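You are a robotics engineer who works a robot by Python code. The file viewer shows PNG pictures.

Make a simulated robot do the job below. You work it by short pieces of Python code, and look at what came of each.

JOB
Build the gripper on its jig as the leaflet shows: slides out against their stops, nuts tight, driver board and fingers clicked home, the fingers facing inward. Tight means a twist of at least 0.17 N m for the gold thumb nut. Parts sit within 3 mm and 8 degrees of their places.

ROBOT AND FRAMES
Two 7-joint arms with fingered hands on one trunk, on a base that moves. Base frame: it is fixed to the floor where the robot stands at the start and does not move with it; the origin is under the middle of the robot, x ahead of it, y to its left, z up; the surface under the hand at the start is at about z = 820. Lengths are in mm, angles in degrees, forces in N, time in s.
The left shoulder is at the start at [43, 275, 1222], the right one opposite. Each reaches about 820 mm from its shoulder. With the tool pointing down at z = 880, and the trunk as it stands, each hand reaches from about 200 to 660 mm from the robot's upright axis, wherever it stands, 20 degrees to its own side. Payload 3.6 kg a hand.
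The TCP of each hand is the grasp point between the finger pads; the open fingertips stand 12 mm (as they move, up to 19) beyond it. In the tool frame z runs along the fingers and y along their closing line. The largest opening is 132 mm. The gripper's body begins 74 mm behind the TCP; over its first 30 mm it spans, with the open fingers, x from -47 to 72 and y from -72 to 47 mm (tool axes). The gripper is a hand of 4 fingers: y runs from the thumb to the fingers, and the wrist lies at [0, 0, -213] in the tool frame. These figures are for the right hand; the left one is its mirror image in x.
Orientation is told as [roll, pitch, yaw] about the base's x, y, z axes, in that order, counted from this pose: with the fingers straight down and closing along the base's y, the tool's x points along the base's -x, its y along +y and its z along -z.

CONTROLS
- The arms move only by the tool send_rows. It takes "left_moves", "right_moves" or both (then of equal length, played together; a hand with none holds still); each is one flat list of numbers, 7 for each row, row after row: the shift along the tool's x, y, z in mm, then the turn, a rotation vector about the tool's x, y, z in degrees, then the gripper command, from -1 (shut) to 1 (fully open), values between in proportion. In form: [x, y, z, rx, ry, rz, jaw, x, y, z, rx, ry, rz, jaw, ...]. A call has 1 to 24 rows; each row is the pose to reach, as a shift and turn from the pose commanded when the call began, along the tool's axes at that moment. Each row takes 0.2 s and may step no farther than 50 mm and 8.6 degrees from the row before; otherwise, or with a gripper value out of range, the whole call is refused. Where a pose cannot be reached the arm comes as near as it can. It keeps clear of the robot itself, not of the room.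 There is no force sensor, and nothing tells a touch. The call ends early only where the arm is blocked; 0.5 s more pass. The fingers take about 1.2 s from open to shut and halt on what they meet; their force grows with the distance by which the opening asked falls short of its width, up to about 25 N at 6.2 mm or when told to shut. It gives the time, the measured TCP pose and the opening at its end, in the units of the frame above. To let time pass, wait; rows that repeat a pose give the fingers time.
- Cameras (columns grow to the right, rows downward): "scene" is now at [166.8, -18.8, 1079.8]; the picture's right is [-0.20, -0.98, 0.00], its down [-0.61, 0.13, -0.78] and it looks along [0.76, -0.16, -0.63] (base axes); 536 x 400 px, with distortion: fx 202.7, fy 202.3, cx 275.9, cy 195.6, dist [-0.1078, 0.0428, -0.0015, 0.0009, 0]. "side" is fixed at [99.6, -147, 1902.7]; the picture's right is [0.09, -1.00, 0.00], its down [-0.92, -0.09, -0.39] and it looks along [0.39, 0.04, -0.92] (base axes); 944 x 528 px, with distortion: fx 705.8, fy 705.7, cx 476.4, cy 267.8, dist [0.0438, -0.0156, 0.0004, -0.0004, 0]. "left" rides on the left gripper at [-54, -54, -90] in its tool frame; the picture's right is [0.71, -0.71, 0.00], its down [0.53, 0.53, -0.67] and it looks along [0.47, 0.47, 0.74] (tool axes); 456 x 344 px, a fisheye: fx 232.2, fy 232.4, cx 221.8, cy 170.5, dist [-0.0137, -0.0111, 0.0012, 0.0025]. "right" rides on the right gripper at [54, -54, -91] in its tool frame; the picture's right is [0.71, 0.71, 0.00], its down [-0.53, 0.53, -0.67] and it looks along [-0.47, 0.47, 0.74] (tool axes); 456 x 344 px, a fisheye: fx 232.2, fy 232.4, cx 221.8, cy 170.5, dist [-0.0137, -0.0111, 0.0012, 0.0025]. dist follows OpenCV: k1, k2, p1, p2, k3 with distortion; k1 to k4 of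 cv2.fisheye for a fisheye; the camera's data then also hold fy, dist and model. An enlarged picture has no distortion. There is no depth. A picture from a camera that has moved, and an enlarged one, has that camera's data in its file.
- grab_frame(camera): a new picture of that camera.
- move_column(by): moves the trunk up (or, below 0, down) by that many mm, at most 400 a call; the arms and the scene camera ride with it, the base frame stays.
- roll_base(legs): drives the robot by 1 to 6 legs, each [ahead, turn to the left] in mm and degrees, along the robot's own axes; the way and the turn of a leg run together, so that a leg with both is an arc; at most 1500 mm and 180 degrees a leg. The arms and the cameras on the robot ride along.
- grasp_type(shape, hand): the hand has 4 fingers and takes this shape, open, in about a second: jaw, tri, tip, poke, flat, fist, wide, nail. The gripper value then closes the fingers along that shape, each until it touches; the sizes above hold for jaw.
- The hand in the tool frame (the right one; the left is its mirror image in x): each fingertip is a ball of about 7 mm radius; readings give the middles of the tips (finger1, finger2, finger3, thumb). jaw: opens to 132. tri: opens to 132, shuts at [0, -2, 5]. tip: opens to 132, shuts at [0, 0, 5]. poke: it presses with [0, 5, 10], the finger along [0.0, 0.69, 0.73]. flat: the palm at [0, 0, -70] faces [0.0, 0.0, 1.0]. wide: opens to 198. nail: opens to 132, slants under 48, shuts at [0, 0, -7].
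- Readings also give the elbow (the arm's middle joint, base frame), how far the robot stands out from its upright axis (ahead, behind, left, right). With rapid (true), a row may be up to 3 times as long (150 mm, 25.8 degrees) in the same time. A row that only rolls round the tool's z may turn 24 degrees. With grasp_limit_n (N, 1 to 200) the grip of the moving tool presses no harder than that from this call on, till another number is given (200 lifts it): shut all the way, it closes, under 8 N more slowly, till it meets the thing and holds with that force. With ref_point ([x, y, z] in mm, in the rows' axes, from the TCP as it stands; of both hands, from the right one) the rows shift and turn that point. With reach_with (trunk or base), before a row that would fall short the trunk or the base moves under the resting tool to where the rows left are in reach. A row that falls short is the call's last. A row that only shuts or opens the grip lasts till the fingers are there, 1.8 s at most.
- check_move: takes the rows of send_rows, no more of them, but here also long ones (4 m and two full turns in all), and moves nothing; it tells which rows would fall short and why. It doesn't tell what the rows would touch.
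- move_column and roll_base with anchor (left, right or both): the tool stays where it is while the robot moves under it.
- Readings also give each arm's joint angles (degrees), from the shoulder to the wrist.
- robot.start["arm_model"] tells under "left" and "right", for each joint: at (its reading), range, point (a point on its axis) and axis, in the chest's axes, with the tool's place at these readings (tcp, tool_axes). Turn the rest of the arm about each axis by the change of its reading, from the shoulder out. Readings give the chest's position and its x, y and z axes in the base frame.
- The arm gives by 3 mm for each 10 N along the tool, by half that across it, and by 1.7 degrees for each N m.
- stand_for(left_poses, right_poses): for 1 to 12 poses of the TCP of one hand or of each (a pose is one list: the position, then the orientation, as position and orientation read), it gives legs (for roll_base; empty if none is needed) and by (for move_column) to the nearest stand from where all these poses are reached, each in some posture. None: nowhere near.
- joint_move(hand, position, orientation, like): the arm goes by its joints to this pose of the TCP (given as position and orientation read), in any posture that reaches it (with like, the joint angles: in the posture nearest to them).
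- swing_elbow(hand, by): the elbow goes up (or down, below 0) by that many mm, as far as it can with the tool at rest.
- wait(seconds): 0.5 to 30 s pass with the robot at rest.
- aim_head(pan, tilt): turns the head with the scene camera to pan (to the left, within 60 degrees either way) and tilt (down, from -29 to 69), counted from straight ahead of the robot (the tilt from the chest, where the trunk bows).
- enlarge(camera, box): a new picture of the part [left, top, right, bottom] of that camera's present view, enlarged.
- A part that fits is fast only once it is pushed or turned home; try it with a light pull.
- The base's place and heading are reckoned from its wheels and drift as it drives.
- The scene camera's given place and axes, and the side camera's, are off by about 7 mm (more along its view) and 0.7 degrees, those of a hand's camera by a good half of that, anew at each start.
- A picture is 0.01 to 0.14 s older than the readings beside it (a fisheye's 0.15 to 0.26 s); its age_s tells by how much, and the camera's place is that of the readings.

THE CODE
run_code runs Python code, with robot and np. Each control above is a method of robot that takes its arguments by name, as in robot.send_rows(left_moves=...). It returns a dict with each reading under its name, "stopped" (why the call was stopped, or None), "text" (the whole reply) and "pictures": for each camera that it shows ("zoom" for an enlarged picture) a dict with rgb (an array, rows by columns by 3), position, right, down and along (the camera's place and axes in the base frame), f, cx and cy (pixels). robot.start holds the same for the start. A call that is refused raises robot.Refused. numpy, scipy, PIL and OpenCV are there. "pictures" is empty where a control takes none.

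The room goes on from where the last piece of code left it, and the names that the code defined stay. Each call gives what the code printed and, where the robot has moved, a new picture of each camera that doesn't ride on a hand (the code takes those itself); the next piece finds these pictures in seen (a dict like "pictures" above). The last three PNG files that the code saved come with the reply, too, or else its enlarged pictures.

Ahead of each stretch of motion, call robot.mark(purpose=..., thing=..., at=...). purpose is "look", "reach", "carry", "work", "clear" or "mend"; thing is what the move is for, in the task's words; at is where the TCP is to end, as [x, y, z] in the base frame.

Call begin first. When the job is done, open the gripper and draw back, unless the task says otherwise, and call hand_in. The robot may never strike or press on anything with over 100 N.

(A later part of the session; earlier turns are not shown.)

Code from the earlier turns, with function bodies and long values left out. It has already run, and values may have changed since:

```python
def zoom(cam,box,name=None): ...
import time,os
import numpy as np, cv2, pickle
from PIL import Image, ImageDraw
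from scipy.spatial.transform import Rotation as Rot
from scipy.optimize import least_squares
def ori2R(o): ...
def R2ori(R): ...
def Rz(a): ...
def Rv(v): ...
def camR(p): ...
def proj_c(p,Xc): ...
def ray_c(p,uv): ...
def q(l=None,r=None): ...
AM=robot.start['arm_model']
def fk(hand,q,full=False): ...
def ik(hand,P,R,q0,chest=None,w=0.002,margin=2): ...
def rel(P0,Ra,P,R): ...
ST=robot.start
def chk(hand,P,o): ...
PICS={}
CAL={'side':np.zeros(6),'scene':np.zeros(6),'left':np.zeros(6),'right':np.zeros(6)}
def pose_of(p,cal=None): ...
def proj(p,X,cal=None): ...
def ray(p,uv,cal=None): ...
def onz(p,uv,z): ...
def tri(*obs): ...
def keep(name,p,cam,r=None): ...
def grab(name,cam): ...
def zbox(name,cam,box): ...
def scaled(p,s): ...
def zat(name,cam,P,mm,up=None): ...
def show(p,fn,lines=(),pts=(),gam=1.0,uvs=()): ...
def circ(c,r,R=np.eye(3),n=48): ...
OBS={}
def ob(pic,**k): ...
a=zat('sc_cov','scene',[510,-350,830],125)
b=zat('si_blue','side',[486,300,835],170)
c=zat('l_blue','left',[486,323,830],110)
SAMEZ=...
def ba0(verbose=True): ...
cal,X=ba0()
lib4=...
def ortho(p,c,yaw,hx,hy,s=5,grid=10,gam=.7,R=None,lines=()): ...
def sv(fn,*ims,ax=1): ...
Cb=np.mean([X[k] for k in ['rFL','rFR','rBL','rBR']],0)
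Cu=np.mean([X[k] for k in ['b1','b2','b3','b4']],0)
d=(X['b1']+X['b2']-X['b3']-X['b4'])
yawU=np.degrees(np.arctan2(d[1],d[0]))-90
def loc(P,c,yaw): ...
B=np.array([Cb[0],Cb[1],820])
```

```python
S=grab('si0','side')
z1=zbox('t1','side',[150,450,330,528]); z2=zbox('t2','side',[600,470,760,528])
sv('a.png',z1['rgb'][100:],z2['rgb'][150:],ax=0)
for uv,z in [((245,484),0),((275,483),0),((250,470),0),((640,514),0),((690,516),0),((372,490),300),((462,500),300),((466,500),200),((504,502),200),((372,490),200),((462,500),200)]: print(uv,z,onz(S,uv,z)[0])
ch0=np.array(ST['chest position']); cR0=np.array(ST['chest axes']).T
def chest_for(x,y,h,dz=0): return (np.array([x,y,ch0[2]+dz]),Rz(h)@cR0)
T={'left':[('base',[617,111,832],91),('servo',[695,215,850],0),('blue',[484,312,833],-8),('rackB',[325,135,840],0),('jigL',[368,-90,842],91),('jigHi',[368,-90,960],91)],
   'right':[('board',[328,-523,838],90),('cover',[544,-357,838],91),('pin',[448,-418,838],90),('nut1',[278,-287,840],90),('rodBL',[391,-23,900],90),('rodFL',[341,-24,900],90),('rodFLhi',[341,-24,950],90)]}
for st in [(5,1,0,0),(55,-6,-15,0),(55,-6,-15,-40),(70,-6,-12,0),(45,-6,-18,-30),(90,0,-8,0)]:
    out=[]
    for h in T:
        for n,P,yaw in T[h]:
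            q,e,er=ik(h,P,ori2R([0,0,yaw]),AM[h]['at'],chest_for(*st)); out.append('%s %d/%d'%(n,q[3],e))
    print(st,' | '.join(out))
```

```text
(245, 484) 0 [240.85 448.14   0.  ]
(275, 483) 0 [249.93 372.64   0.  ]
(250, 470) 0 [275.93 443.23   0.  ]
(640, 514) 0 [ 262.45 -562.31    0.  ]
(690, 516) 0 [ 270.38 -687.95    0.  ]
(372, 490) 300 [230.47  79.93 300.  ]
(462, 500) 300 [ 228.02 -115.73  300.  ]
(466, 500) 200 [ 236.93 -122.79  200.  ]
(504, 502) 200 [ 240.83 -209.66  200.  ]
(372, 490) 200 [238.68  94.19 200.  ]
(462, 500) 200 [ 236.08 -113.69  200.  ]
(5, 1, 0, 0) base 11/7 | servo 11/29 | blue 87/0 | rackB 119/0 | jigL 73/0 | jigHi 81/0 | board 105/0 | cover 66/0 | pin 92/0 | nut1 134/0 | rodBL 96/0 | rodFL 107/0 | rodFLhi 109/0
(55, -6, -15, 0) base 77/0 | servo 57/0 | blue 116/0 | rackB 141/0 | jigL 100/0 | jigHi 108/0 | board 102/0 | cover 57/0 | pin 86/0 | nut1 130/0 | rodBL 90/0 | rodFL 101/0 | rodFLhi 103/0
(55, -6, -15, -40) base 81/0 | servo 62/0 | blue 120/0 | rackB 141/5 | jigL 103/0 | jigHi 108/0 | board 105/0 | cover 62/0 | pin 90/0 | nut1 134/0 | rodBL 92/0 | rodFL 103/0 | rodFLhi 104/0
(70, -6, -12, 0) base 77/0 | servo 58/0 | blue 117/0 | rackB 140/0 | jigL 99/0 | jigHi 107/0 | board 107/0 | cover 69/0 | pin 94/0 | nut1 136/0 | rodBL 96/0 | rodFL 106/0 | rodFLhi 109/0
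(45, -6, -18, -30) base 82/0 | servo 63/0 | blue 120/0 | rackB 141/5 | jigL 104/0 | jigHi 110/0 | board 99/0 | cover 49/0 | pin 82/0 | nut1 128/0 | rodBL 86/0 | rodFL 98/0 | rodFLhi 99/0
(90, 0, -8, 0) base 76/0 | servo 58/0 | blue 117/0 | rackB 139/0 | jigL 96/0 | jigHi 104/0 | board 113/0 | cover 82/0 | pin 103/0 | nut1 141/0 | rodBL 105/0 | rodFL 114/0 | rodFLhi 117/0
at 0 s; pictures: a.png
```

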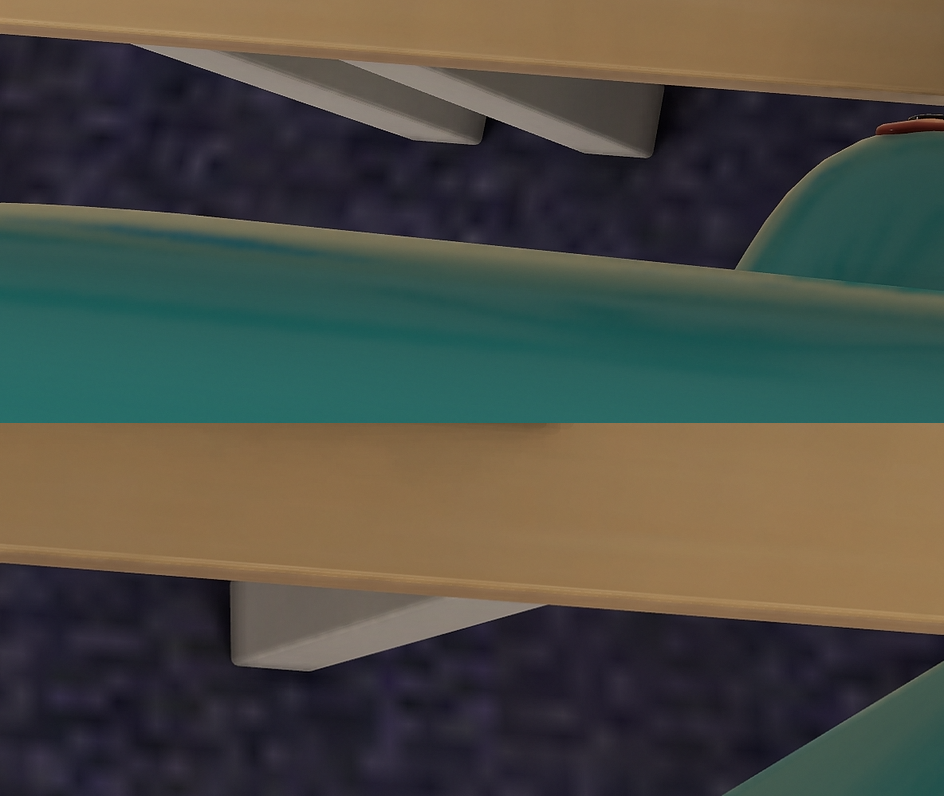

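```python
lib5=r'''
CMD={}; JAW={'left':1.,'right':1.}; LOG=[]
def upd(r):
    global ST
    if 'left_position' in r: ST={k:r[k] for k in r if k not in ('pictures',)}
    if r.get('stopped'): print('STOPPED:',r['stopped'])
    return r
def tcp(h,s=None):
    s=s or ST; return np.array(s[h+'_position'],float),ori2R(s[h+'_orientation'])
def sync(*hs):
    for h in hs or ('left','right'): CMD[h]=tcp(h)
def g_of(w): return float(np.clip(w/66.-1,-1,1))
def rep(h):
    P,R=tcp(h); Pc,Rc=CMD[h]
    print(h,'t=%.1f'%ST['t'],'P',P,'o',np.array(ST[h+'_orientation']),'meas-cmd',P-Pc,Rot.from_matrix(R@Rc.T).as_rotvec(degrees=True),'w',ST[h+'_grip_width'],'q',np.round(ST[h+'_joint angles']).astype(int))
def tips(h): return np.array(ST[h+'_fingertips'])
def slerp(Ra,Rb,t): return Ra@Rv(Rot.from_matrix(Ra.T@Rb).as_rotvec(degrees=True)*t)
def plan(h,wps,v=40,w=8,blend=25,ease=True,n=None,start=None):
    """wps: list of (P,R or None,jaw or None); smooth path from the commanded pose; returns list of (P,R,jaw)"""
    P0,R_=start[:2] if start else CMD[h]; K=[(np.array(P0,float),R_,start[2] if start else JAW[h])]
    for wp in wps:
        wp=list(wp)+[None]*(3-len(wp))
        K.append((np.array(wp[0],float),K[-1][1] if wp[1] is None else wp[1],K[-1][2] if wp[2] is None else wp[2]))
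    L=[np.linalg.norm(b[0]-a[0]) for a,b in zip(K,K[1:])]
    def at(i,t):
        a,b=K[i],K[i+1]; return (a[0]+(b[0]-a[0])*t,slerp(a[1],b[1],t),a[2]+(b[2]-a[2])*t)
    D=[]; m=len(L)
    for i in range(m):
        t0=0 if i==0 else min(blend/max(L[i],1e-6),.45); t1=1 if i==m-1 else 1-min(blend/max(L[i],1e-6),.45)
        D+=[at(i,t) for t in np.linspace(t0,t1,60)]
        if i<m-1:
            a=at(i,t1); c=at(i+1,min(blend/max(L[i+1],1e-6),.45)); b=K[i+1]
            for t in np.linspace(0,1,32)[1:-1]:
                D.append(((1-t)**2*a[0]+2*t*(1-t)*b[0]+t*t*c[0],slerp(slerp(a[1],b[1],t),slerp(b[1],c[1],t),t),(1-t)**2*a[2]+2*t*(1-t)*b[2]+t*t*c[2]))
    s=[0]
    for a,b in zip(D,D[1:]): s.append(s[-1]+max(np.linalg.norm(b[0]-a[0])/v,Rot.from_matrix(a[1].T@b[1]).magnitude()*57.3/w,1e-9))
    s=np.array(s); S=s[-1]
    N=n or max(1,int(np.ceil(S+(1.3 if ease and S>1 else 0))))
    wt=np.ones(N)
    if ease and N>=3: wt[0]=.55; wt[-1]=.3; wt[-2]=min(wt[-2],.85) if N>3 else 1
    while n is None and S/wt.sum()>1: N+=1; wt=np.r_[wt[:1],1,wt[1:]]
    out=[]
    for x in np.cumsum(wt)/wt.sum()*S:
        j=min(max(np.searchsorted(s,x),1),len(s)-1); t=np.clip((x-s[j-1])/(s[j]-s[j-1]),0,1); a,b=D[j-1],D[j]
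        out.append((a[0]+(b[0]-a[0])*t,slerp(a[1],b[1],t),a[2]+(b[2]-a[2])*t))
    return out
def flat(h,rows):
    P0,Ra=CMD[h]; return [float(x) for P,R,g in rows for x in list(rel(P0,Ra,P,R))+[np.clip(g,-1,1)]]
def play(left=None,right=None,quiet=False,**kw):
    T={h:list(x) for h,x in (('left',left),('right',right)) if x}
    N=max(len(x) for x in T.values())
    for h in T: T[h]+=[T[h][-1]]*(N-len(T[h]))
    for i in range(0,N,24):
        r=upd(robot.send_rows(**{h+'_moves':flat(h,T[h][i:i+24]) for h in T},**kw))
        for h in T: P,R,g=T[h][min(i+23,N-1)]; CMD[h]=(P.copy(),R.copy()); JAW[h]=g
        LOG.append((dict(CMD),ST))
        if r.get('stopped'): print(r['text']); break
    if not quiet:
        for h in T: rep(h)
    return r
def go(h,*wps,kw={},quiet=False,**k): return play(**{h:plan(h,wps,**k)},quiet=quiet,**kw)
def check(h,rows):
    for i in range(1):
        rr=rows if len(rows)<=24 else [rows[j] for j in np.linspace(0,len(rows)-1,24).round().astype(int)]
        print(h,len(rows),'rows:',robot.check_move(**{h+'_moves':flat(h,rr)})['text'].split('\n')[0])
def grip(h,g,lim=None,n=1):
    kw={} if lim is None else {'grasp_limit_n':lim}
    return play(**{h:[(CMD[h][0],CMD[h][1],g)]*n},**kw)
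def DN(yaw): return ori2R([0,0,yaw])
def mark(p,t,at): robot.mark(purpose=p,thing=t,at=[float(a) for a in at])
'''
open('lib5.py','w').write(lib5); exec(lib5)
X0=dict(X)
mark('reach','base plate',[617,111,930])
r=upd(robot.roll_base(legs=[[50,-13]])); print(r['text'])
r=upd(robot.grasp_type(shape='tip',hand='left')); print(r['left_fingertips'],r['left_grip_width'])
sync()
```

```text
t: 1.8
left_position: [505.9, 11.2, 1166.4]
left_orientation: [0.0, 0.0, -12.5]
left_grip_width: 131.9
left_shape: jaw
left_fingertips: [[-72.7, 0.0, 4.6], [0.0, 73.1, 5.4], [72.9, 0.3, 4.7], [-0.4, -72.3, 5.3]]
left_joint angles: [103.2, 44.2, -69.8, 91.0, -71.2, 99.0, -19.1]
left_elbow: [448.9, 287.5, 1325.2]
right_position: [340.9, -380.2, 1085.7]
right_orientation: [0.0, 0.2, -12.5]
right_grip_width: 131.8
right_shape: jaw
right_fingertips: [[72.6, -0.2, 5.4], [-0.1, 72.0, 5.1], [-71.1, 0.2, 5.4], [-0.4, -72.5, 4.8]]
right_joint angles: [66.9, 78.2, -45.5, 122.5, -78.0, 100.8, 150.8]
right_elbow: [130.9, -569.7, 1242.4]
trunk travel left (down, up): [-475.0, 201.0]
robot x, y, heading: [46.8, 3.3, -12.5]
stands out: [525.0, 253.0, 426.0, 611.0]
chest position: [53.1, 2.8, 1198.4]
chest axes: [[0.976, -0.2171, -0.0153], [0.2171, 0.9762, 0.0002], [0.0149, -0.0035, 0.9999]]
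head pan, tilt: [-11.7, 38.7]
[[-94.0, -0.4, -8.4], [0.0, 73.1, 5.4], [94.4, -0.1, -8.2], [-0.4, -72.3, 5.3]] 131.9
at 3 s; pictures: scene, side
```

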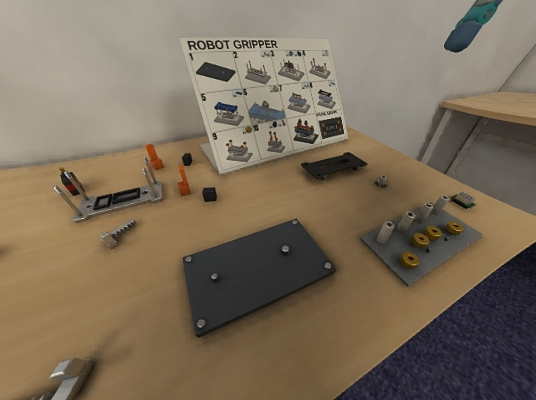

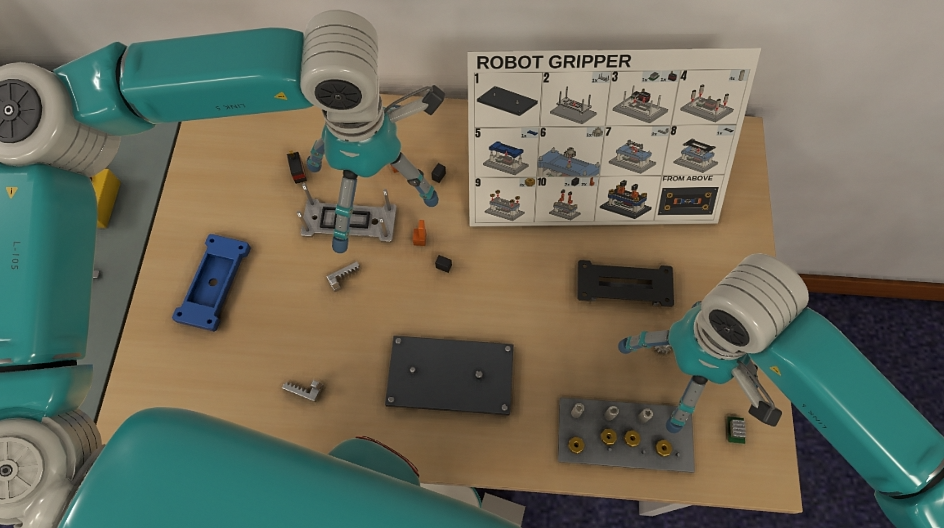

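```python
lib6=r'''
from scipy import ndimage as ndi
def fitcirc(p,P,r,search=3,dr=.4,R=np.eye(3),s=12,sign=0,arc=None):
    h=r+dr+search+1.5
    im=ortho(p,P,0,h,h,s=s,grid=0,gam=.6,R=R); c0=h*s
    f=ndi.gaussian_filter(im.astype(np.float32),(s*.13,s*.13,0))
    gy,gx=np.gradient(f,axis=(0,1))
    a=np.linspace(0,2*np.pi,64,endpoint=False) if arc is None else np.radians(np.linspace(arc[0],arc[1],48))
    ca,sa=np.cos(a),np.sin(a)
    def sc(cx,cy,rr):
        cx=np.atleast_1d(cx)[:,None];cy=np.atleast_1d(cy)[:,None]
        U=(cx+rr*s*ca).astype(np.float32);V=(cy+rr*s*sa).astype(np.float32)
        ax=cv2.remap(gx,U,V,cv2.INTER_LINEAR);ay=cv2.remap(gy,U,V,cv2.INTER_LINEAR)
        g=ax*ca[None,:,None]+ay*sa[None,:,None]; t=-ax*sa[None,:,None]+ay*ca[None,:,None]
        m=np.linalg.norm(g,axis=2) if sign==0 else np.maximum(sign*g.mean(2),0)
        return np.sqrt(np.maximum(m-.5*np.linalg.norm(t,axis=2),0)).mean(1)
    best=(-1,)
    d=np.arange(-search,search+.01,.125)*s; DX,DY=[x.ravel() for x in np.meshgrid(d,d)]
    for rr in np.arange(r-dr,r+dr+.01,.1):
        v=sc(c0+DX,c0+DY,rr); i=v.argmax()
        if v[i]>best[0]: best=(v[i],c0+DX[i],c0+DY[i],rr)
    d=np.arange(-.15,.151,.025)*s; DX,DY=[x.ravel() for x in np.meshgrid(d,d)]
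    v=sc(best[1]+DX,best[2]+DY,best[3]); i=v.argmax(); cx,cy,rr=best[1]+DX[i],best[2]+DY[i],best[3]
    Q=np.array(P,float)+R@np.array([(c0-cy)/s,(c0-cx)/s,0])
    cv2.circle(im,(int(cx*16),int(cy*16)),int(rr*s*16),(0,255,0),1,cv2.LINE_AA,4)
    return Q,rr,v[i],im
def visible(f,P):
    o,R=pose_of(f); Xc=(np.array(P)-o)@R; uv=proj(f,P)[0]; H,W=f['rgb'].shape[:2]
    return Xc[2]>0.35*np.linalg.norm(Xc) and 6<uv[0]<W-6 and 6<uv[1]<H-6
def mosaic(items,fn,sz=118,nc=8):
    T=[]
    for lab,im in items:
        t=cv2.resize(im,(sz,sz),interpolation=cv2.INTER_AREA); cv2.putText(t,lab,(2,11),0,.38,(255,255,0),1,cv2.LINE_AA); T.append(t)
    while len(T)%nc: T.append(np.zeros((sz,sz,3),np.uint8))
    Image.fromarray(np.concatenate([np.concatenate(T[i:i+nc],1) for i in range(0,len(T),nc)],0)).save(fn)
PEND={}
def survey(tag,cams,names,fn='m.png',search=3):
    items=[]; PEND.clear()
    for cam in cams:
        f=grab('_'+cam,cam)
        for n in names:
            if not visible(f,X[n]): continue
            r,dr,sign=RAD(n); nm=f'{tag}_{cam}_{n}'
            p=zat(nm,cam,X[n],max(r+search+8,np.linalg.norm(X[n]-f['position'])/(14 if cam!='side' else 14)*(1.0 if cam!='side' else .8)),up=1)
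            Q,rr,v,im=fitcirc(p,X[n],r,search,dr,sign=sign)
            i=len(items); PEND[i]=(nm,n,proj(p,Q)[0],Q); items.append((f'{i} {cam[:2]} {n} {rr:.1f}',im))
    mosaic(items,fn)
def accept(bad=(),only=None):
    for i,(nm,n,uv,Q) in PEND.items():
        if i not in bad and (only is None or i in only): OBS[(nm,n)]=uv
'''
open('lib6.py','w').write(lib6); exec(lib6)
def RAD(n):
    if n[0]=='j': return 3.4,.4,0
    if n=='dL': return 2.3,.4,0
    if n=='dR': return 3.8,.4,0
    if n=='bhL': return 4.8,.4,0
    if n=='bhR': return 6.2,.4,0
    if n[:2]=='sp': return 3.6,.4,0
    if n[0]=='n': return 3.8,.5,0
    if n[0]=='c': return 3.7,.5,0
    if n[0]=='b': return 3.7,.4,0
    if n[0]=='r': return 2.,.4,0
for p in PICS.values(): p['ep']=0
EP=1
_keep=keep
def keep(name,p,cam,r=None):
    q=_keep(name,p,cam,r); q['ep']=EP; q['stop']=(cam,round(ST['t'],1)); return q
survey('s1',['scene','left','right','side'],['jFL','jFR','jBL','jBR','dL','dR','bhL','bhR','sp1','sp4','n1','n4','cFL','cFR','cBL','cBR','b1','b4'],search=4)
```

```text
at 3 s; pictures: m.png
```

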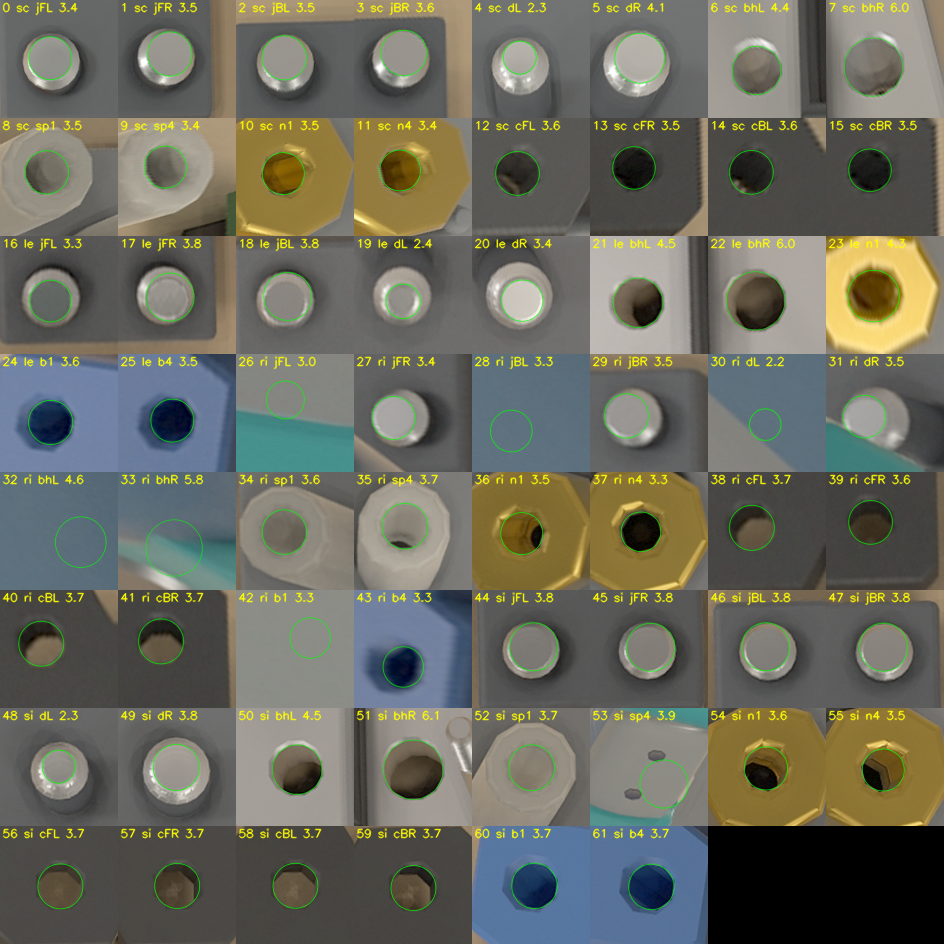

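```python
def RAD(n):
    if n[0]=='j': return 3.45,.1,0
    if n=='dL': return 2.3,.1,0
    if n=='dR': return 3.6,.15,0
    if n[:3]=='bhL': return 4.5,.1,0
    if n[:3]=='bhR': return 6.0,.1,0
    if n[:2]=='sp': return 3.55,.1,0
    if n[0]=='n': return 3.45,.1,0
    if n[0]=='c': return 3.65,.1,0
    if n=='bc': return 7,.2,0
    if n[0]=='b': return 3.6,.1,0
    if n[0]=='r': return 2.,.3,0
# refit old manual picks
items=[]
for (pn,n),uv in list(OBS.items()):
    if n[0] in 'jdbnc' or n[:2]=='sp':
        p=PICS[pn]; r,dr,sg=RAD(n); P=onz(p,uv,X[n][2])[0]
        Q,rr,v,im=fitcirc(p,P,r,1.0,dr); OBS[(pn,n)]=proj(p,Q)[0]
survey('s1',['scene','left','right','side'],['jFL','jFR','jBL','jBR','dL','dR','bhL','bhR','sp1','sp4','n1','n4','cFL','cFR','cBL','cBR','b1','b4'],search=4,fn='/tmp/m.png')
accept(bad=[26,28,30,31,32,33,42,53,23,43])
lib7=r'''
from scipy.sparse import lil_matrix
EPT={}; DP={}
def pose_of(p,cal=None,ept=None,dp=None):
    c=(cal or CAL)[p['cam']]
    if '_R' not in p: p['_R']=camR(p)
    R=p['_R']; o=np.array(p['position'],float)
    o2=o+R@c[:3]; R2=R@Rv(c[3:])
    if p['cam']!='side':
        d=(DP if dp is None else dp).get(p.get('stop',(p['cam'],0)))
        if d is not None: o2=o2+d[:3]; R2=Rv(d[3:])@R2
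        e=(EPT if ept is None else ept).get(p.get('ep',0))
        if e is not None and p.get('ep',0)!=EP: Q=Rv(e[3:]); o2=Q@o2+e[:3]; R2=Q@R2
    return o2,R2
EXTRA=[]
def ba(verbose=True,show_pts=()):
    global EPT,DP
    names=sorted({n for _,n in OBS})
    for n in names:
        if n not in X:
            o=[(PICS[p],uv) for (p,m),uv in OBS.items() if m==n]; X[n]=tri(*o)[0]
    cams=['side','scene','left','right']; sg={'side':[6,6,8,.6,.6,.6],'scene':[4,4,6,.45,.45,.45],'left':[2.2,2.2,3.3,.25,.25,.25],'right':[2.2,2.2,3.3,.25,.25,.25]}
    eps=sorted({PICS[p].get('ep',0) for p,_ in OBS}-{EP}); stops=sorted({PICS[p].get('stop',(PICS[p]['cam'],0)) for p,_ in OBS if PICS[p]['cam']!='side'})
    a=24;b=a+6*len(eps);c=b+6*len(stops)
    def un(x): return {k:x[6*i:6*i+6] for i,k in enumerate(cams)},{k:x[a+6*i:a+6*i+6] for i,k in enumerate(eps)},{k:x[b+6*i:b+6*i+6] for i,k in enumerate(stops)},{n:x[c+3*i:c+3+3*i] for i,n in enumerate(names)}
    keys=list(OBS); rc=np.array([ray_c(PICS[p],OBS[(p,n)])[0] for p,n in keys])
    vk=[(PICS[p]['cam'],PICS[p].get('stop',(PICS[p]['cam'],0)),PICS[p].get('ep',0)) if PICS[p]['cam']!='side' else ('side',) for p,n in keys]
    V={}; 
    for k,(p,n) in zip(vk,keys): V.setdefault(k,PICS[p])
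    vl=list(V); vi=np.array([vl.index(k) for k in vk]); ni=np.array([names.index(n) for p,n in keys])
    e1=np.cross(rc,[0,1,0]); e1/=np.linalg.norm(e1,axis=1)[:,None]; e2=np.cross(rc,e1)
    Xa=np.array([X[n] for n in names]); dist=np.array([np.linalg.norm(Xa[j]-PICS[p]['position']) for j,(p,n) in zip(ni,keys)])
    sig=np.array([np.hypot(.08,d*(.5/4200 if PICS[p]['cam']=='side' else .5/1300)) for d,(p,n) in zip(dist,keys)])
    def f(x):
        cal,ept,dp,Xs=un(x); ps=[pose_of(V[k],cal,ept,dp) for k in vl]
        O=np.array([p[0] for p in ps])[vi]; R=np.array([p[1] for p in ps])[vi]
        Xc=np.einsum('ni,nij->nj',x[c:].reshape(-1,3)[ni]-O,R); Xc=Xc/np.linalg.norm(Xc,axis=1)[:,None]*dist[:,None]
        r=[np.stack([(Xc*e1).sum(1)/sig,(Xc*e2).sum(1)/sig],1).ravel()]
        for k in cams: r.append(cal[k]/sg[k])
        for k in eps: r.append(ept[k]/[8,8,.3,.03,.03,1.])
        for k in stops: r.append(dp[k]/[.25,.25,.25,.06,.06,.06])
        for g in SAMEZ:
            z=np.array([Xs[n][2] for n in g if n in Xs])
            if len(z)>1: r.append((z-z.mean())/.08)
        for fn in EXTRA: r.append(np.atleast_1d(fn(Xs,cal)))
        return np.concatenate(r)
    x0=np.concatenate([CAL[k] for k in cams]+[EPT.get(k,np.zeros(6)) for k in eps]+[DP.get(k,np.zeros(6)) for k in stops]+[Xa.ravel()])
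    s=least_squares(f,x0,loss='soft_l1',f_scale=2,max_nfev=25)
    cal,ept,dp,Xs=un(s.x); CAL.update(cal); EPT=ept; DP=dp; X.update(Xs)
    res=s.fun[:2*len(keys)].reshape(-1,2)
    try: C=np.linalg.inv(s.jac.T@s.jac); sd=np.sqrt(np.diag(C))
    except Exception: sd=np.zeros(len(x0))
    if verbose:
        print('rms(sigma)',np.sqrt((res**2).mean()).round(2),'n',len(keys))
        for k,e,g in zip(keys,res,sig):
            if np.abs(e).max()>3: print('  out',k,e*g)
        for i,k in enumerate(cams): print(k,cal[k],'+-',sd[6*i:6*i+6])
        for k in eps: print('ep',k,ept[k])
        for k in sorted(stops,key=lambda k:k[1])[-4:]: print(k,dp[k])
        for n in show_pts: i=names.index(n); print(n,X[n],'+-',sd[c+3*i:c+3+3*i])
'''
open('lib7.py','w').write(lib7); exec(lib7)
t0=time.time(); ba(show_pts=['dL','dR','jFL','jBR','bhL','bhR','rFL','rBR','sp1','cFL','b1']); print(time.time()-t0)
```

```text
rms(sigma) 0.78 n 133
  out ('r_jig', 'jBR') [-0.52 -1.35]
side [ 1.34  4.82  4.   -0.04  0.32 -0.36] +- [2.37 2.25 4.75 0.11 0.11 0.16]
scene [-5.48 -2.18  4.6  -0.09  0.44 -0.35] +- [1.78 2.16 1.88 0.09 0.14 0.12]
left [-0.02  0.31  1.07 -0.    0.51  0.  ] +- [1.95 1.72 1.97 0.1  0.15 0.14]
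right [-0.64 -0.5  -2.85  0.26 -0.19  0.11] +- [1.79 1.81 2.16 0.09 0.13 0.14]
ep 0 [-0.78 -0.32  0.11 -0.02 -0.    0.19]
('scene', 0) [ 0.2  -0.01 -0.06  0.01  0.    0.03]
('left', 2.7) [-0.05 -0.1   0.07  0.   -0.01  0.03]
('right', 2.7) [ 0.24  0.03 -0.23 -0.03  0.   -0.06]
('scene', 2.7) [-0.17  0.07  0.06 -0.02  0.   -0.03]
dL [364.31 -32.01 843.69] +- [1.82 1.9  2.65]
dR [ 366.96 -133.58  843.74] +- [1.75 1.69 2.65]
jFL [317.81  -5.33 835.33] +- [1.89 1.98 2.68]
jBR [ 414.12 -174.36  835.29] +- [1.74 1.68 2.68]
bhL [612.4  168.73 828.02] +- [2.45 2.77 2.76]
bhR [615.18  67.18 828.02] +- [2.32 2.36 2.76]
rFL [587.1  175.88 894.94] +- [2.35 2.77 2.5 ]
rBR [640.56  45.88 894.95] +- [2.36 2.31 2.5 ]
sp1 [ 326.07 -285.24  863.42] +- [1.77 1.72 2.56]
cFL [ 516.01 -289.53  836.86] +- [1.85 1.82 2.7 ]
b1 [549.41 325.31 834.79] +- [2.56 3.44 2.74]
1.5563530921936035
at 3 s; pictures: m.png
```

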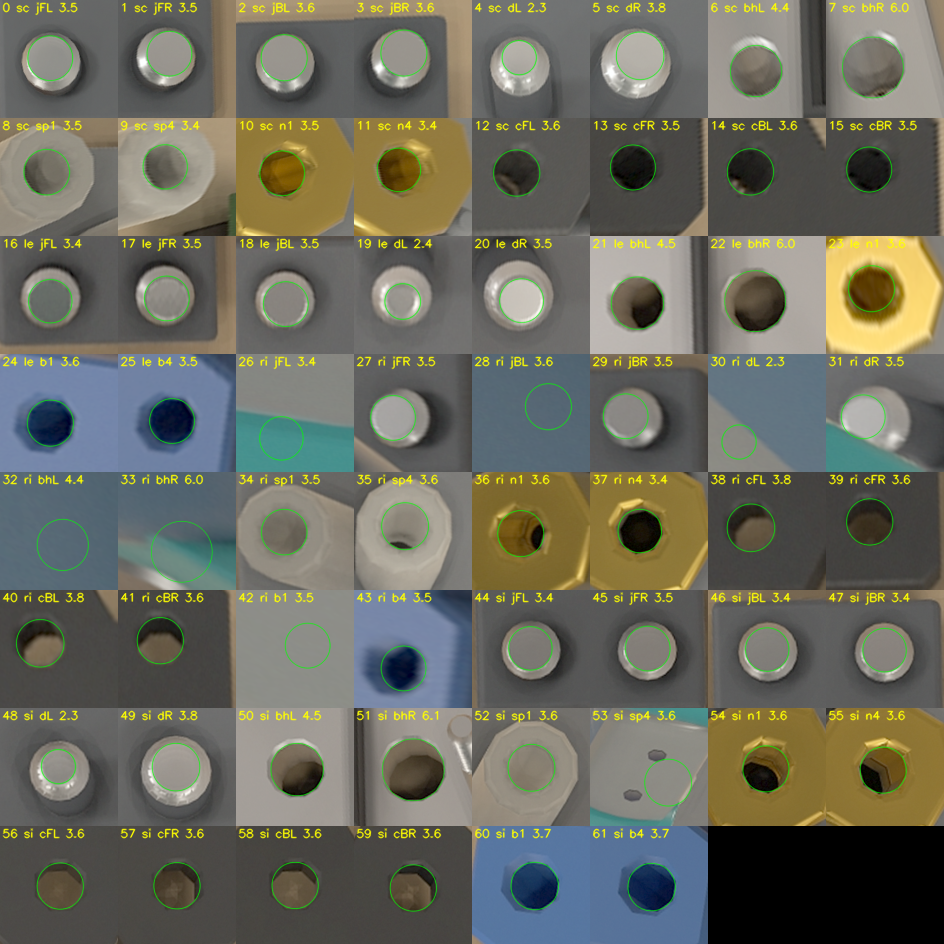

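```python
def ball(p,c,r):
    o,R=pose_of(p); d=np.array(c)-o; D=np.linalg.norm(d); d/=D
    a=np.cross(d,[0,0,1.]); a/=np.linalg.norm(a); b=np.cross(d,a)
    return circ(np.array(c)-d*r*r/D,r*np.sqrt(1-r*r/D/D),np.stack([a,b,d],1))
def tipsW(h):
    P,R=tcp(h); return P+tips(h)@R.T
ims=[]
for h in ['right']:
    for i,c in enumerate(tipsW(h)):
        p=zat('tmp',h,c,24,up=1); ims.append(show(p,None,[ball(p,c,7)]))
sv('a.png',np.concatenate(ims[:2],1),np.concatenate(ims[2:],1),ax=0)
ims=[]
for cam,h,i in [('scene','right',0),('side','right',1),('side','right',0)]:
    c=tipsW(h)[i]; f=grab('_',cam); print(cam,proj(f,c),proj(f,tipsW(h)))
f=grab('_','scene'); W=tipsW('right'); k=[i for i in range(4) if visible(f,W[i])]; print(k)
p=zat('tmp','scene',W[k[0]]+[0,0,15],45,up=1); a=show(p,None,[ball(p,c,7) for c in W])
p=zat('tmp','side',tcp('right')[0],110,up=1); b=show(p,None,[ball(p,c,7) for c in W])
sv('b.png',a,b,ax=0)
```

```text
scene [[763.88 -11.65]] [[763.88 -11.65]
 [461.69  42.78]
 [454.53  44.02]
 [607.24  23.75]]
side [[626.44 347.63]] [[673.5  425.09]
 [626.44 347.63]
 [697.29 312.49]
 [747.58 385.09]]
side [[673.5  425.09]] [[673.5  425.09]
 [626.44 347.63]
 [697.29 312.49]
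 [747.58 385.09]]
[1, 2]
at 3 s; pictures: a.png, b.png
```

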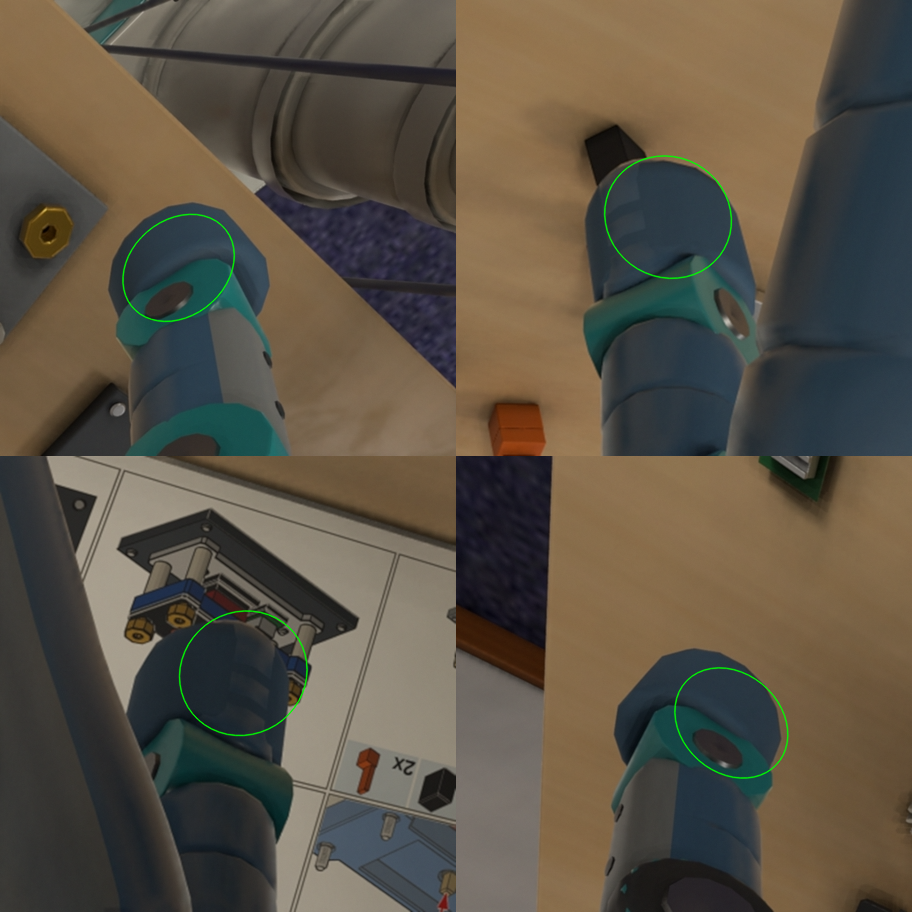

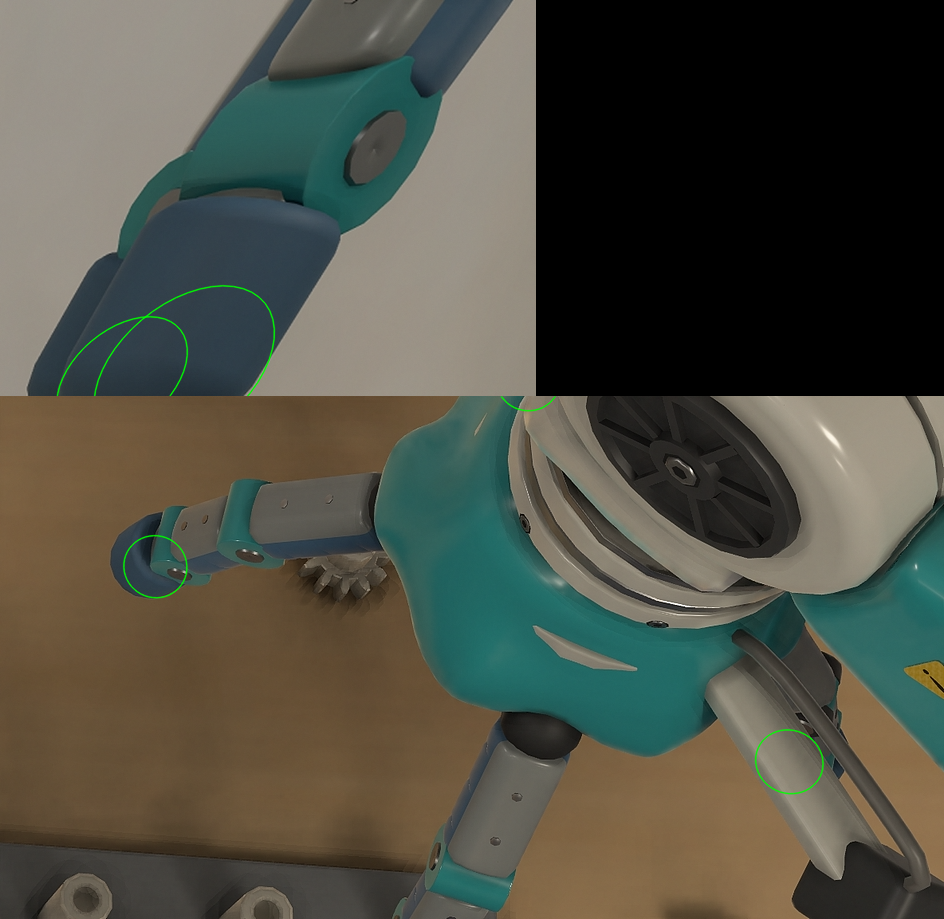

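```python
a=zat('sc_fB','scene',[590,-20,845],62); show(a,'a.png',gam=.7)
b=zat('si_fB','side',[580,-25,835],100); show(b,'b.png',gam=.7)
c=zat('si_sv','side',[690,200,850],100); c2=zat('sc_sv','scene',[700,214,845],60,up=1.3); sv('c.png',show(c,None,gam=.6)[:,200:700],show(c2,None,gam=.6)[:,150:590])
```

```text
at 3 s; pictures: a.png, b.png, c.png
```

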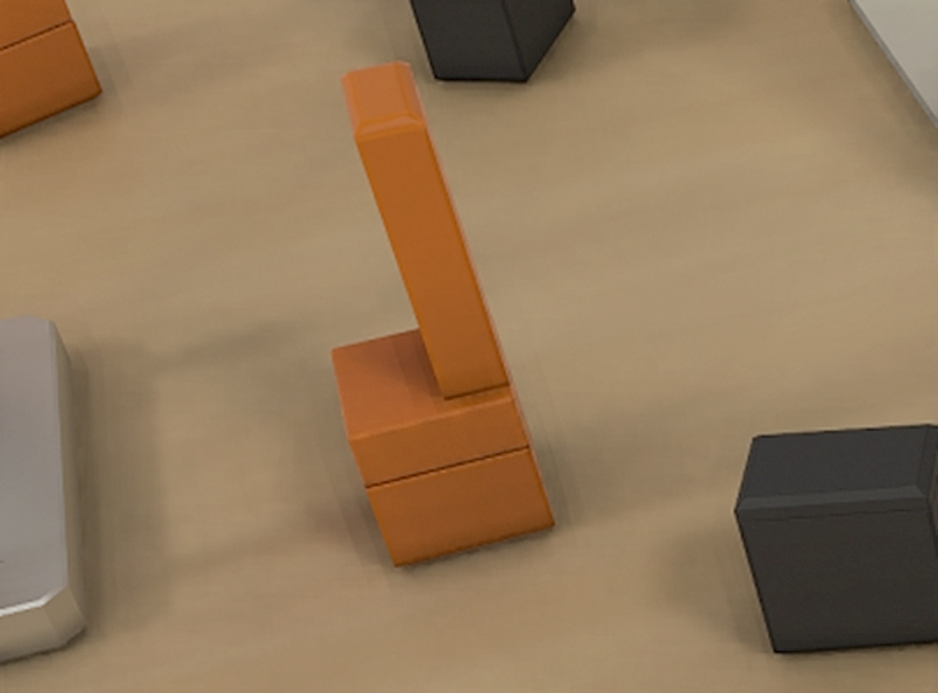

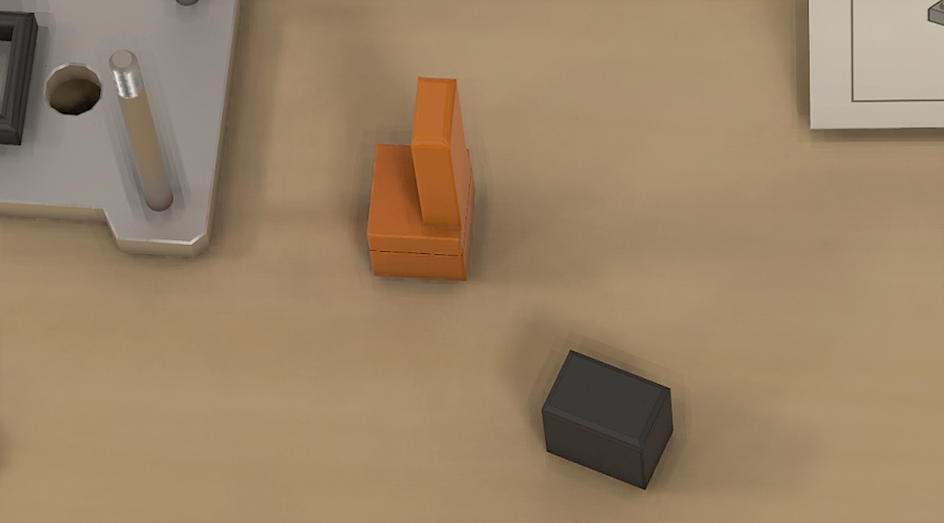

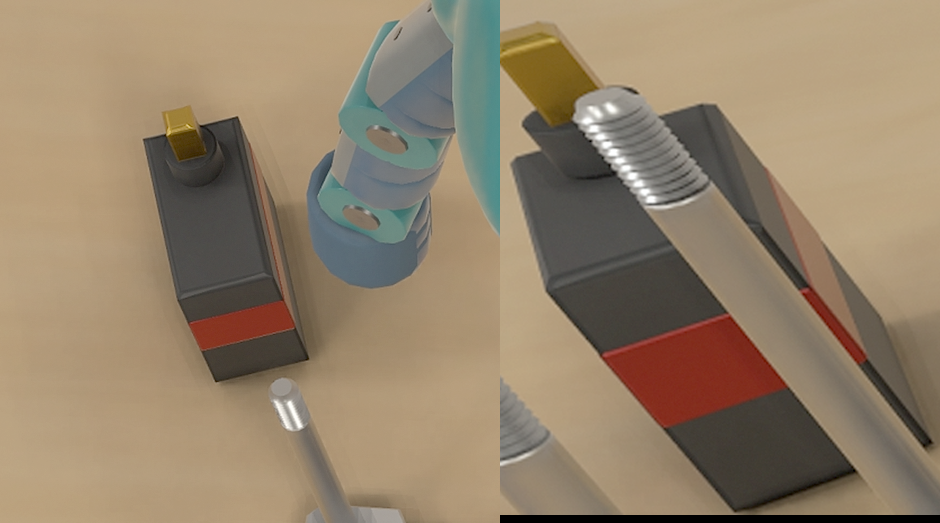

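```python
for n,o in dict(fB_bFL=[('sc_fB',(395,566)),('si_fB',(373,275))],fB_bFR=[('sc_fB',(555,524)),('si_fB',(466,280))],fB_tFL=[('sc_fB',(349,437)),('si_fB',(367,235))],fB_tBL=[('sc_fB',(331,350)),('si_fB',(377,144))],
   fB_uFL=[('sc_fB',(355,135)),('si_fB',(412,144))],fB_uFR=[('sc_fB',(427,124)),('si_fB',(450,146))],fB_uBL=[('sc_fB',(342,76)),('si_fB',(417,77))],fB_rFL=[('sc_fB',(444,397)),('si_fB',(422,222))],
   pB_bFL=[('sc_fB',(775,652)),('si_fB',(547,452))],pB_tFL=[('sc_fB',(736,510)),('si_fB',(542,410))],pB_tBL=[('sc_fB',(754,436)),('si_fB',(571,350))],
   sv_bFL=[('si_sv',(416,381)),('sc_sv',(736-500+150,510))],sv_tFL=[('si_sv',(378,300)),('sc_sv',(548-350,292))],sv_tBL=[('si_sv',(344,139)),('sc_sv',(512-350,158))],sv_tBR=[('si_sv',(439,117)),('sc_sv',(716-350,104))]).items():
    print(n,*tri(*o))
print(onz(PICS['si_fB'],[(671,388),(641,446)],845))
Cb=np.mean([X[k] for k in ['rFL','rFR','rBL','rBR']],0); print(Cb)
d=X['bhL']-X['bhR']; print(np.degrees(np.arctan2(-d[0],d[1]))); d=X['dL']-X['dR']; print(np.degrees(np.arctan2(-d[0],d[1])))
rows=plan('left',[([Cb[0],Cb[1],985],DN(91.5),g_of(84)),([Cb[0],Cb[1],900],None,None)],v=42,w=8)
check('left',rows)
```

```text
fB_bFL [580.74  -2.82 821.55] [0.07 0.07]
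fB_bFR [581.61 -22.77 821.57] [0.07 0.07]
fB_tFL [580.48  -3.11 842.43] [0.03 0.03]
fB_tBL [602.18  -2.22 842.03] [0.06 0.06]
fB_uFL [584.06 -14.89 881.39] [0.01 0.01]
fB_uFR [584.76 -22.72 880.64] [0.09 0.09]
fB_uBL [599.43 -14.13 881.41] [0.21 0.21]
fB_rFL [584.65 -14.49 842.51] [0.2 0.2]
pB_bFL [543.37 -44.99 821.69] [0.08 0.08]
pB_tFL [543.35 -45.03 844.24] [0.02 0.02]
pB_tBL [557.51 -49.39 844.44] [0.08 0.08]
sv_bFL [676.47 215.35 821.45] [0.07 0.07]
sv_tFL [676.09 215.31 855.28] [0.05 0.05]
sv_tBL [712.5  229.43 856.36] [0.08 0.08]
sv_tBR [720.11 211.41 855.63] [0.1 0.1]
[[550.75 -71.36 845.  ]
 [537.02 -66.62 845.  ]]
[613.75 110.79 894.94]
1.5671285407968054
1.4944546108576955
left 16 rows: every row is in reach
at 3 s; pictures: scene, side
```

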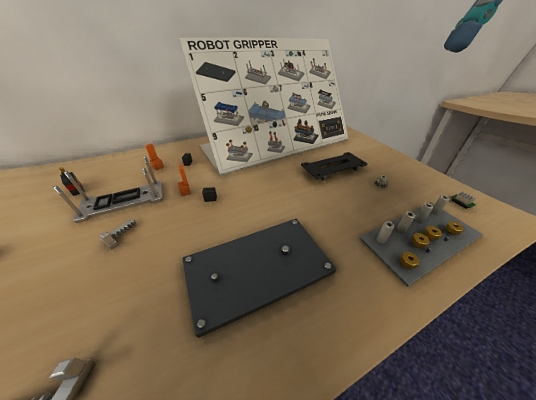

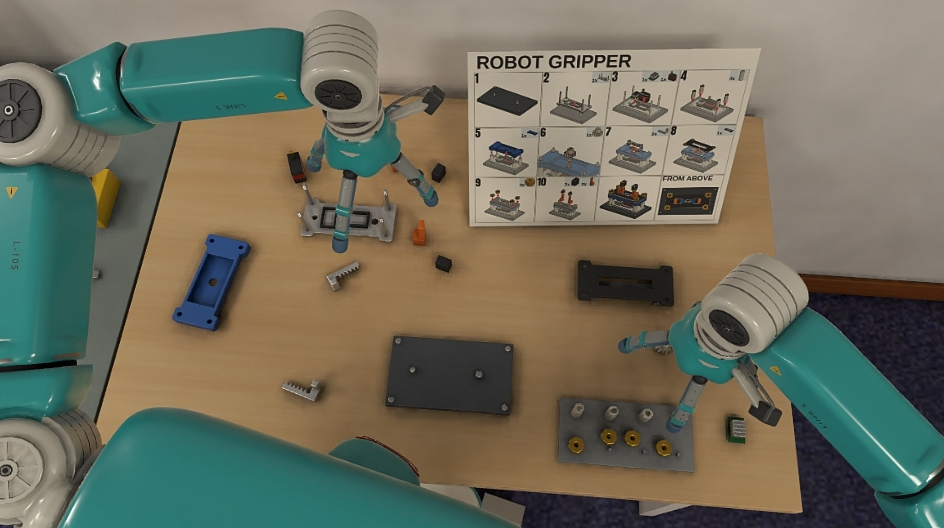

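```python
mark('reach','base plate',[Cb[0],Cb[1],833])
r=go('left',([Cb[0],Cb[1],985],DN(91.5),g_of(84)),([Cb[0],Cb[1],905],None,None),v=42,w=8)
print(tips('left'))
f=grab('l1','left'); show(scaled(f,2),'a.png',[circ(X[n],4) for n in X])
```

```text
left t=6.9 P [613.5 110.7 906.4] o [ 0.1  0.2 91.4] meas-cmd [-0.25 -0.09  1.4 ] [-0.2   0.09 -0.1 ] w 82.6 q [ 81  47 -88  81 -87  73  63]
[[-93.1  -0.5  -7.4]
 [  0.6  47.8   4.4]
 [ 95.8  -0.3  -9.4]
 [ -0.4 -48.3   5.3]]
at 7 s; pictures: scene, side, a.png
```

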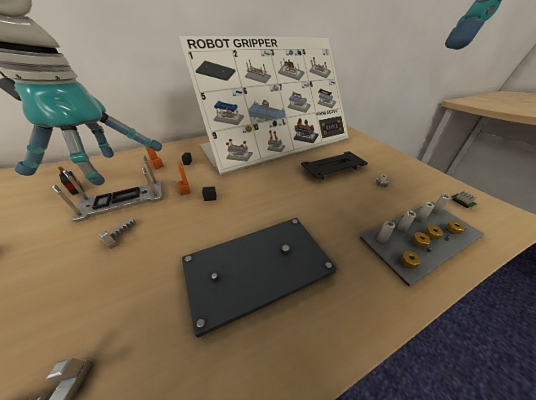

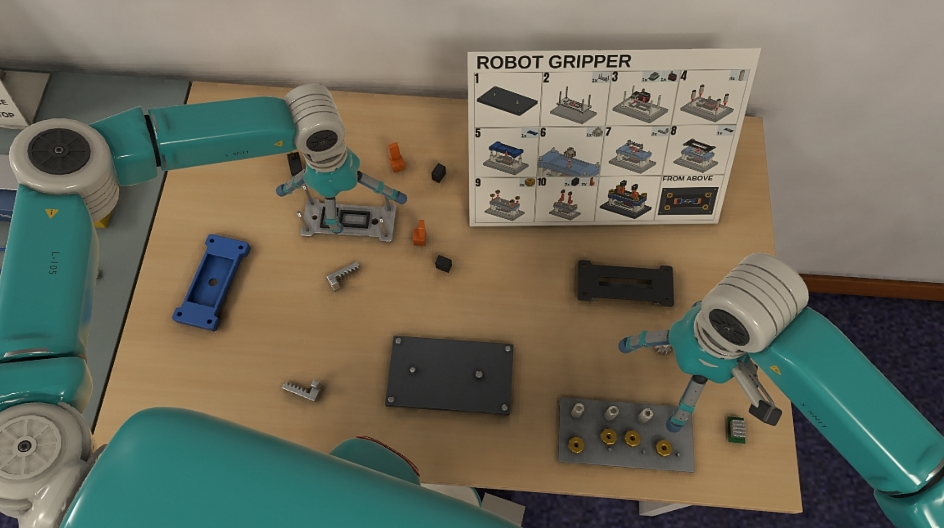

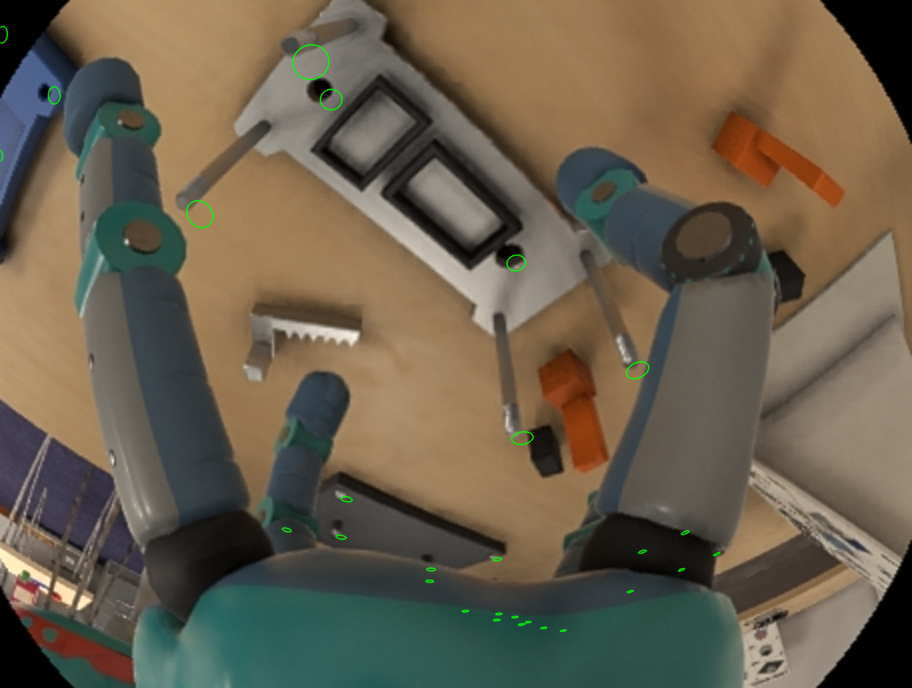

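```python
survey('s2',['left','scene'],['bhL','bhR','rFL','rFR','rBL','rBR','dL','dR','jBL','jBR','jFL','b2'],search=7,fn='m.png')
a=zat('s2_l','left',[613,111,850],100); show(a,'a.png',[circ(X[n],2) for n in X if n[0]=='r'])
r=robot.grab_frame(camera='left'); print(r.keys()); print(r['pictures']['left']['position'], tcp('left'))
```

```text
dict_keys(['stopped', 'text', 'taken', 'pictures'])
[665.1 166.9 996.4] (array([613.5, 110.7, 906.4]), array([[ 0.02, -1.  , -0.  ],
       [-1.  , -0.02, -0.  ],
       [ 0.  ,  0.  , -1.  ]]))
at 7 s; pictures: m.png, a.png
```

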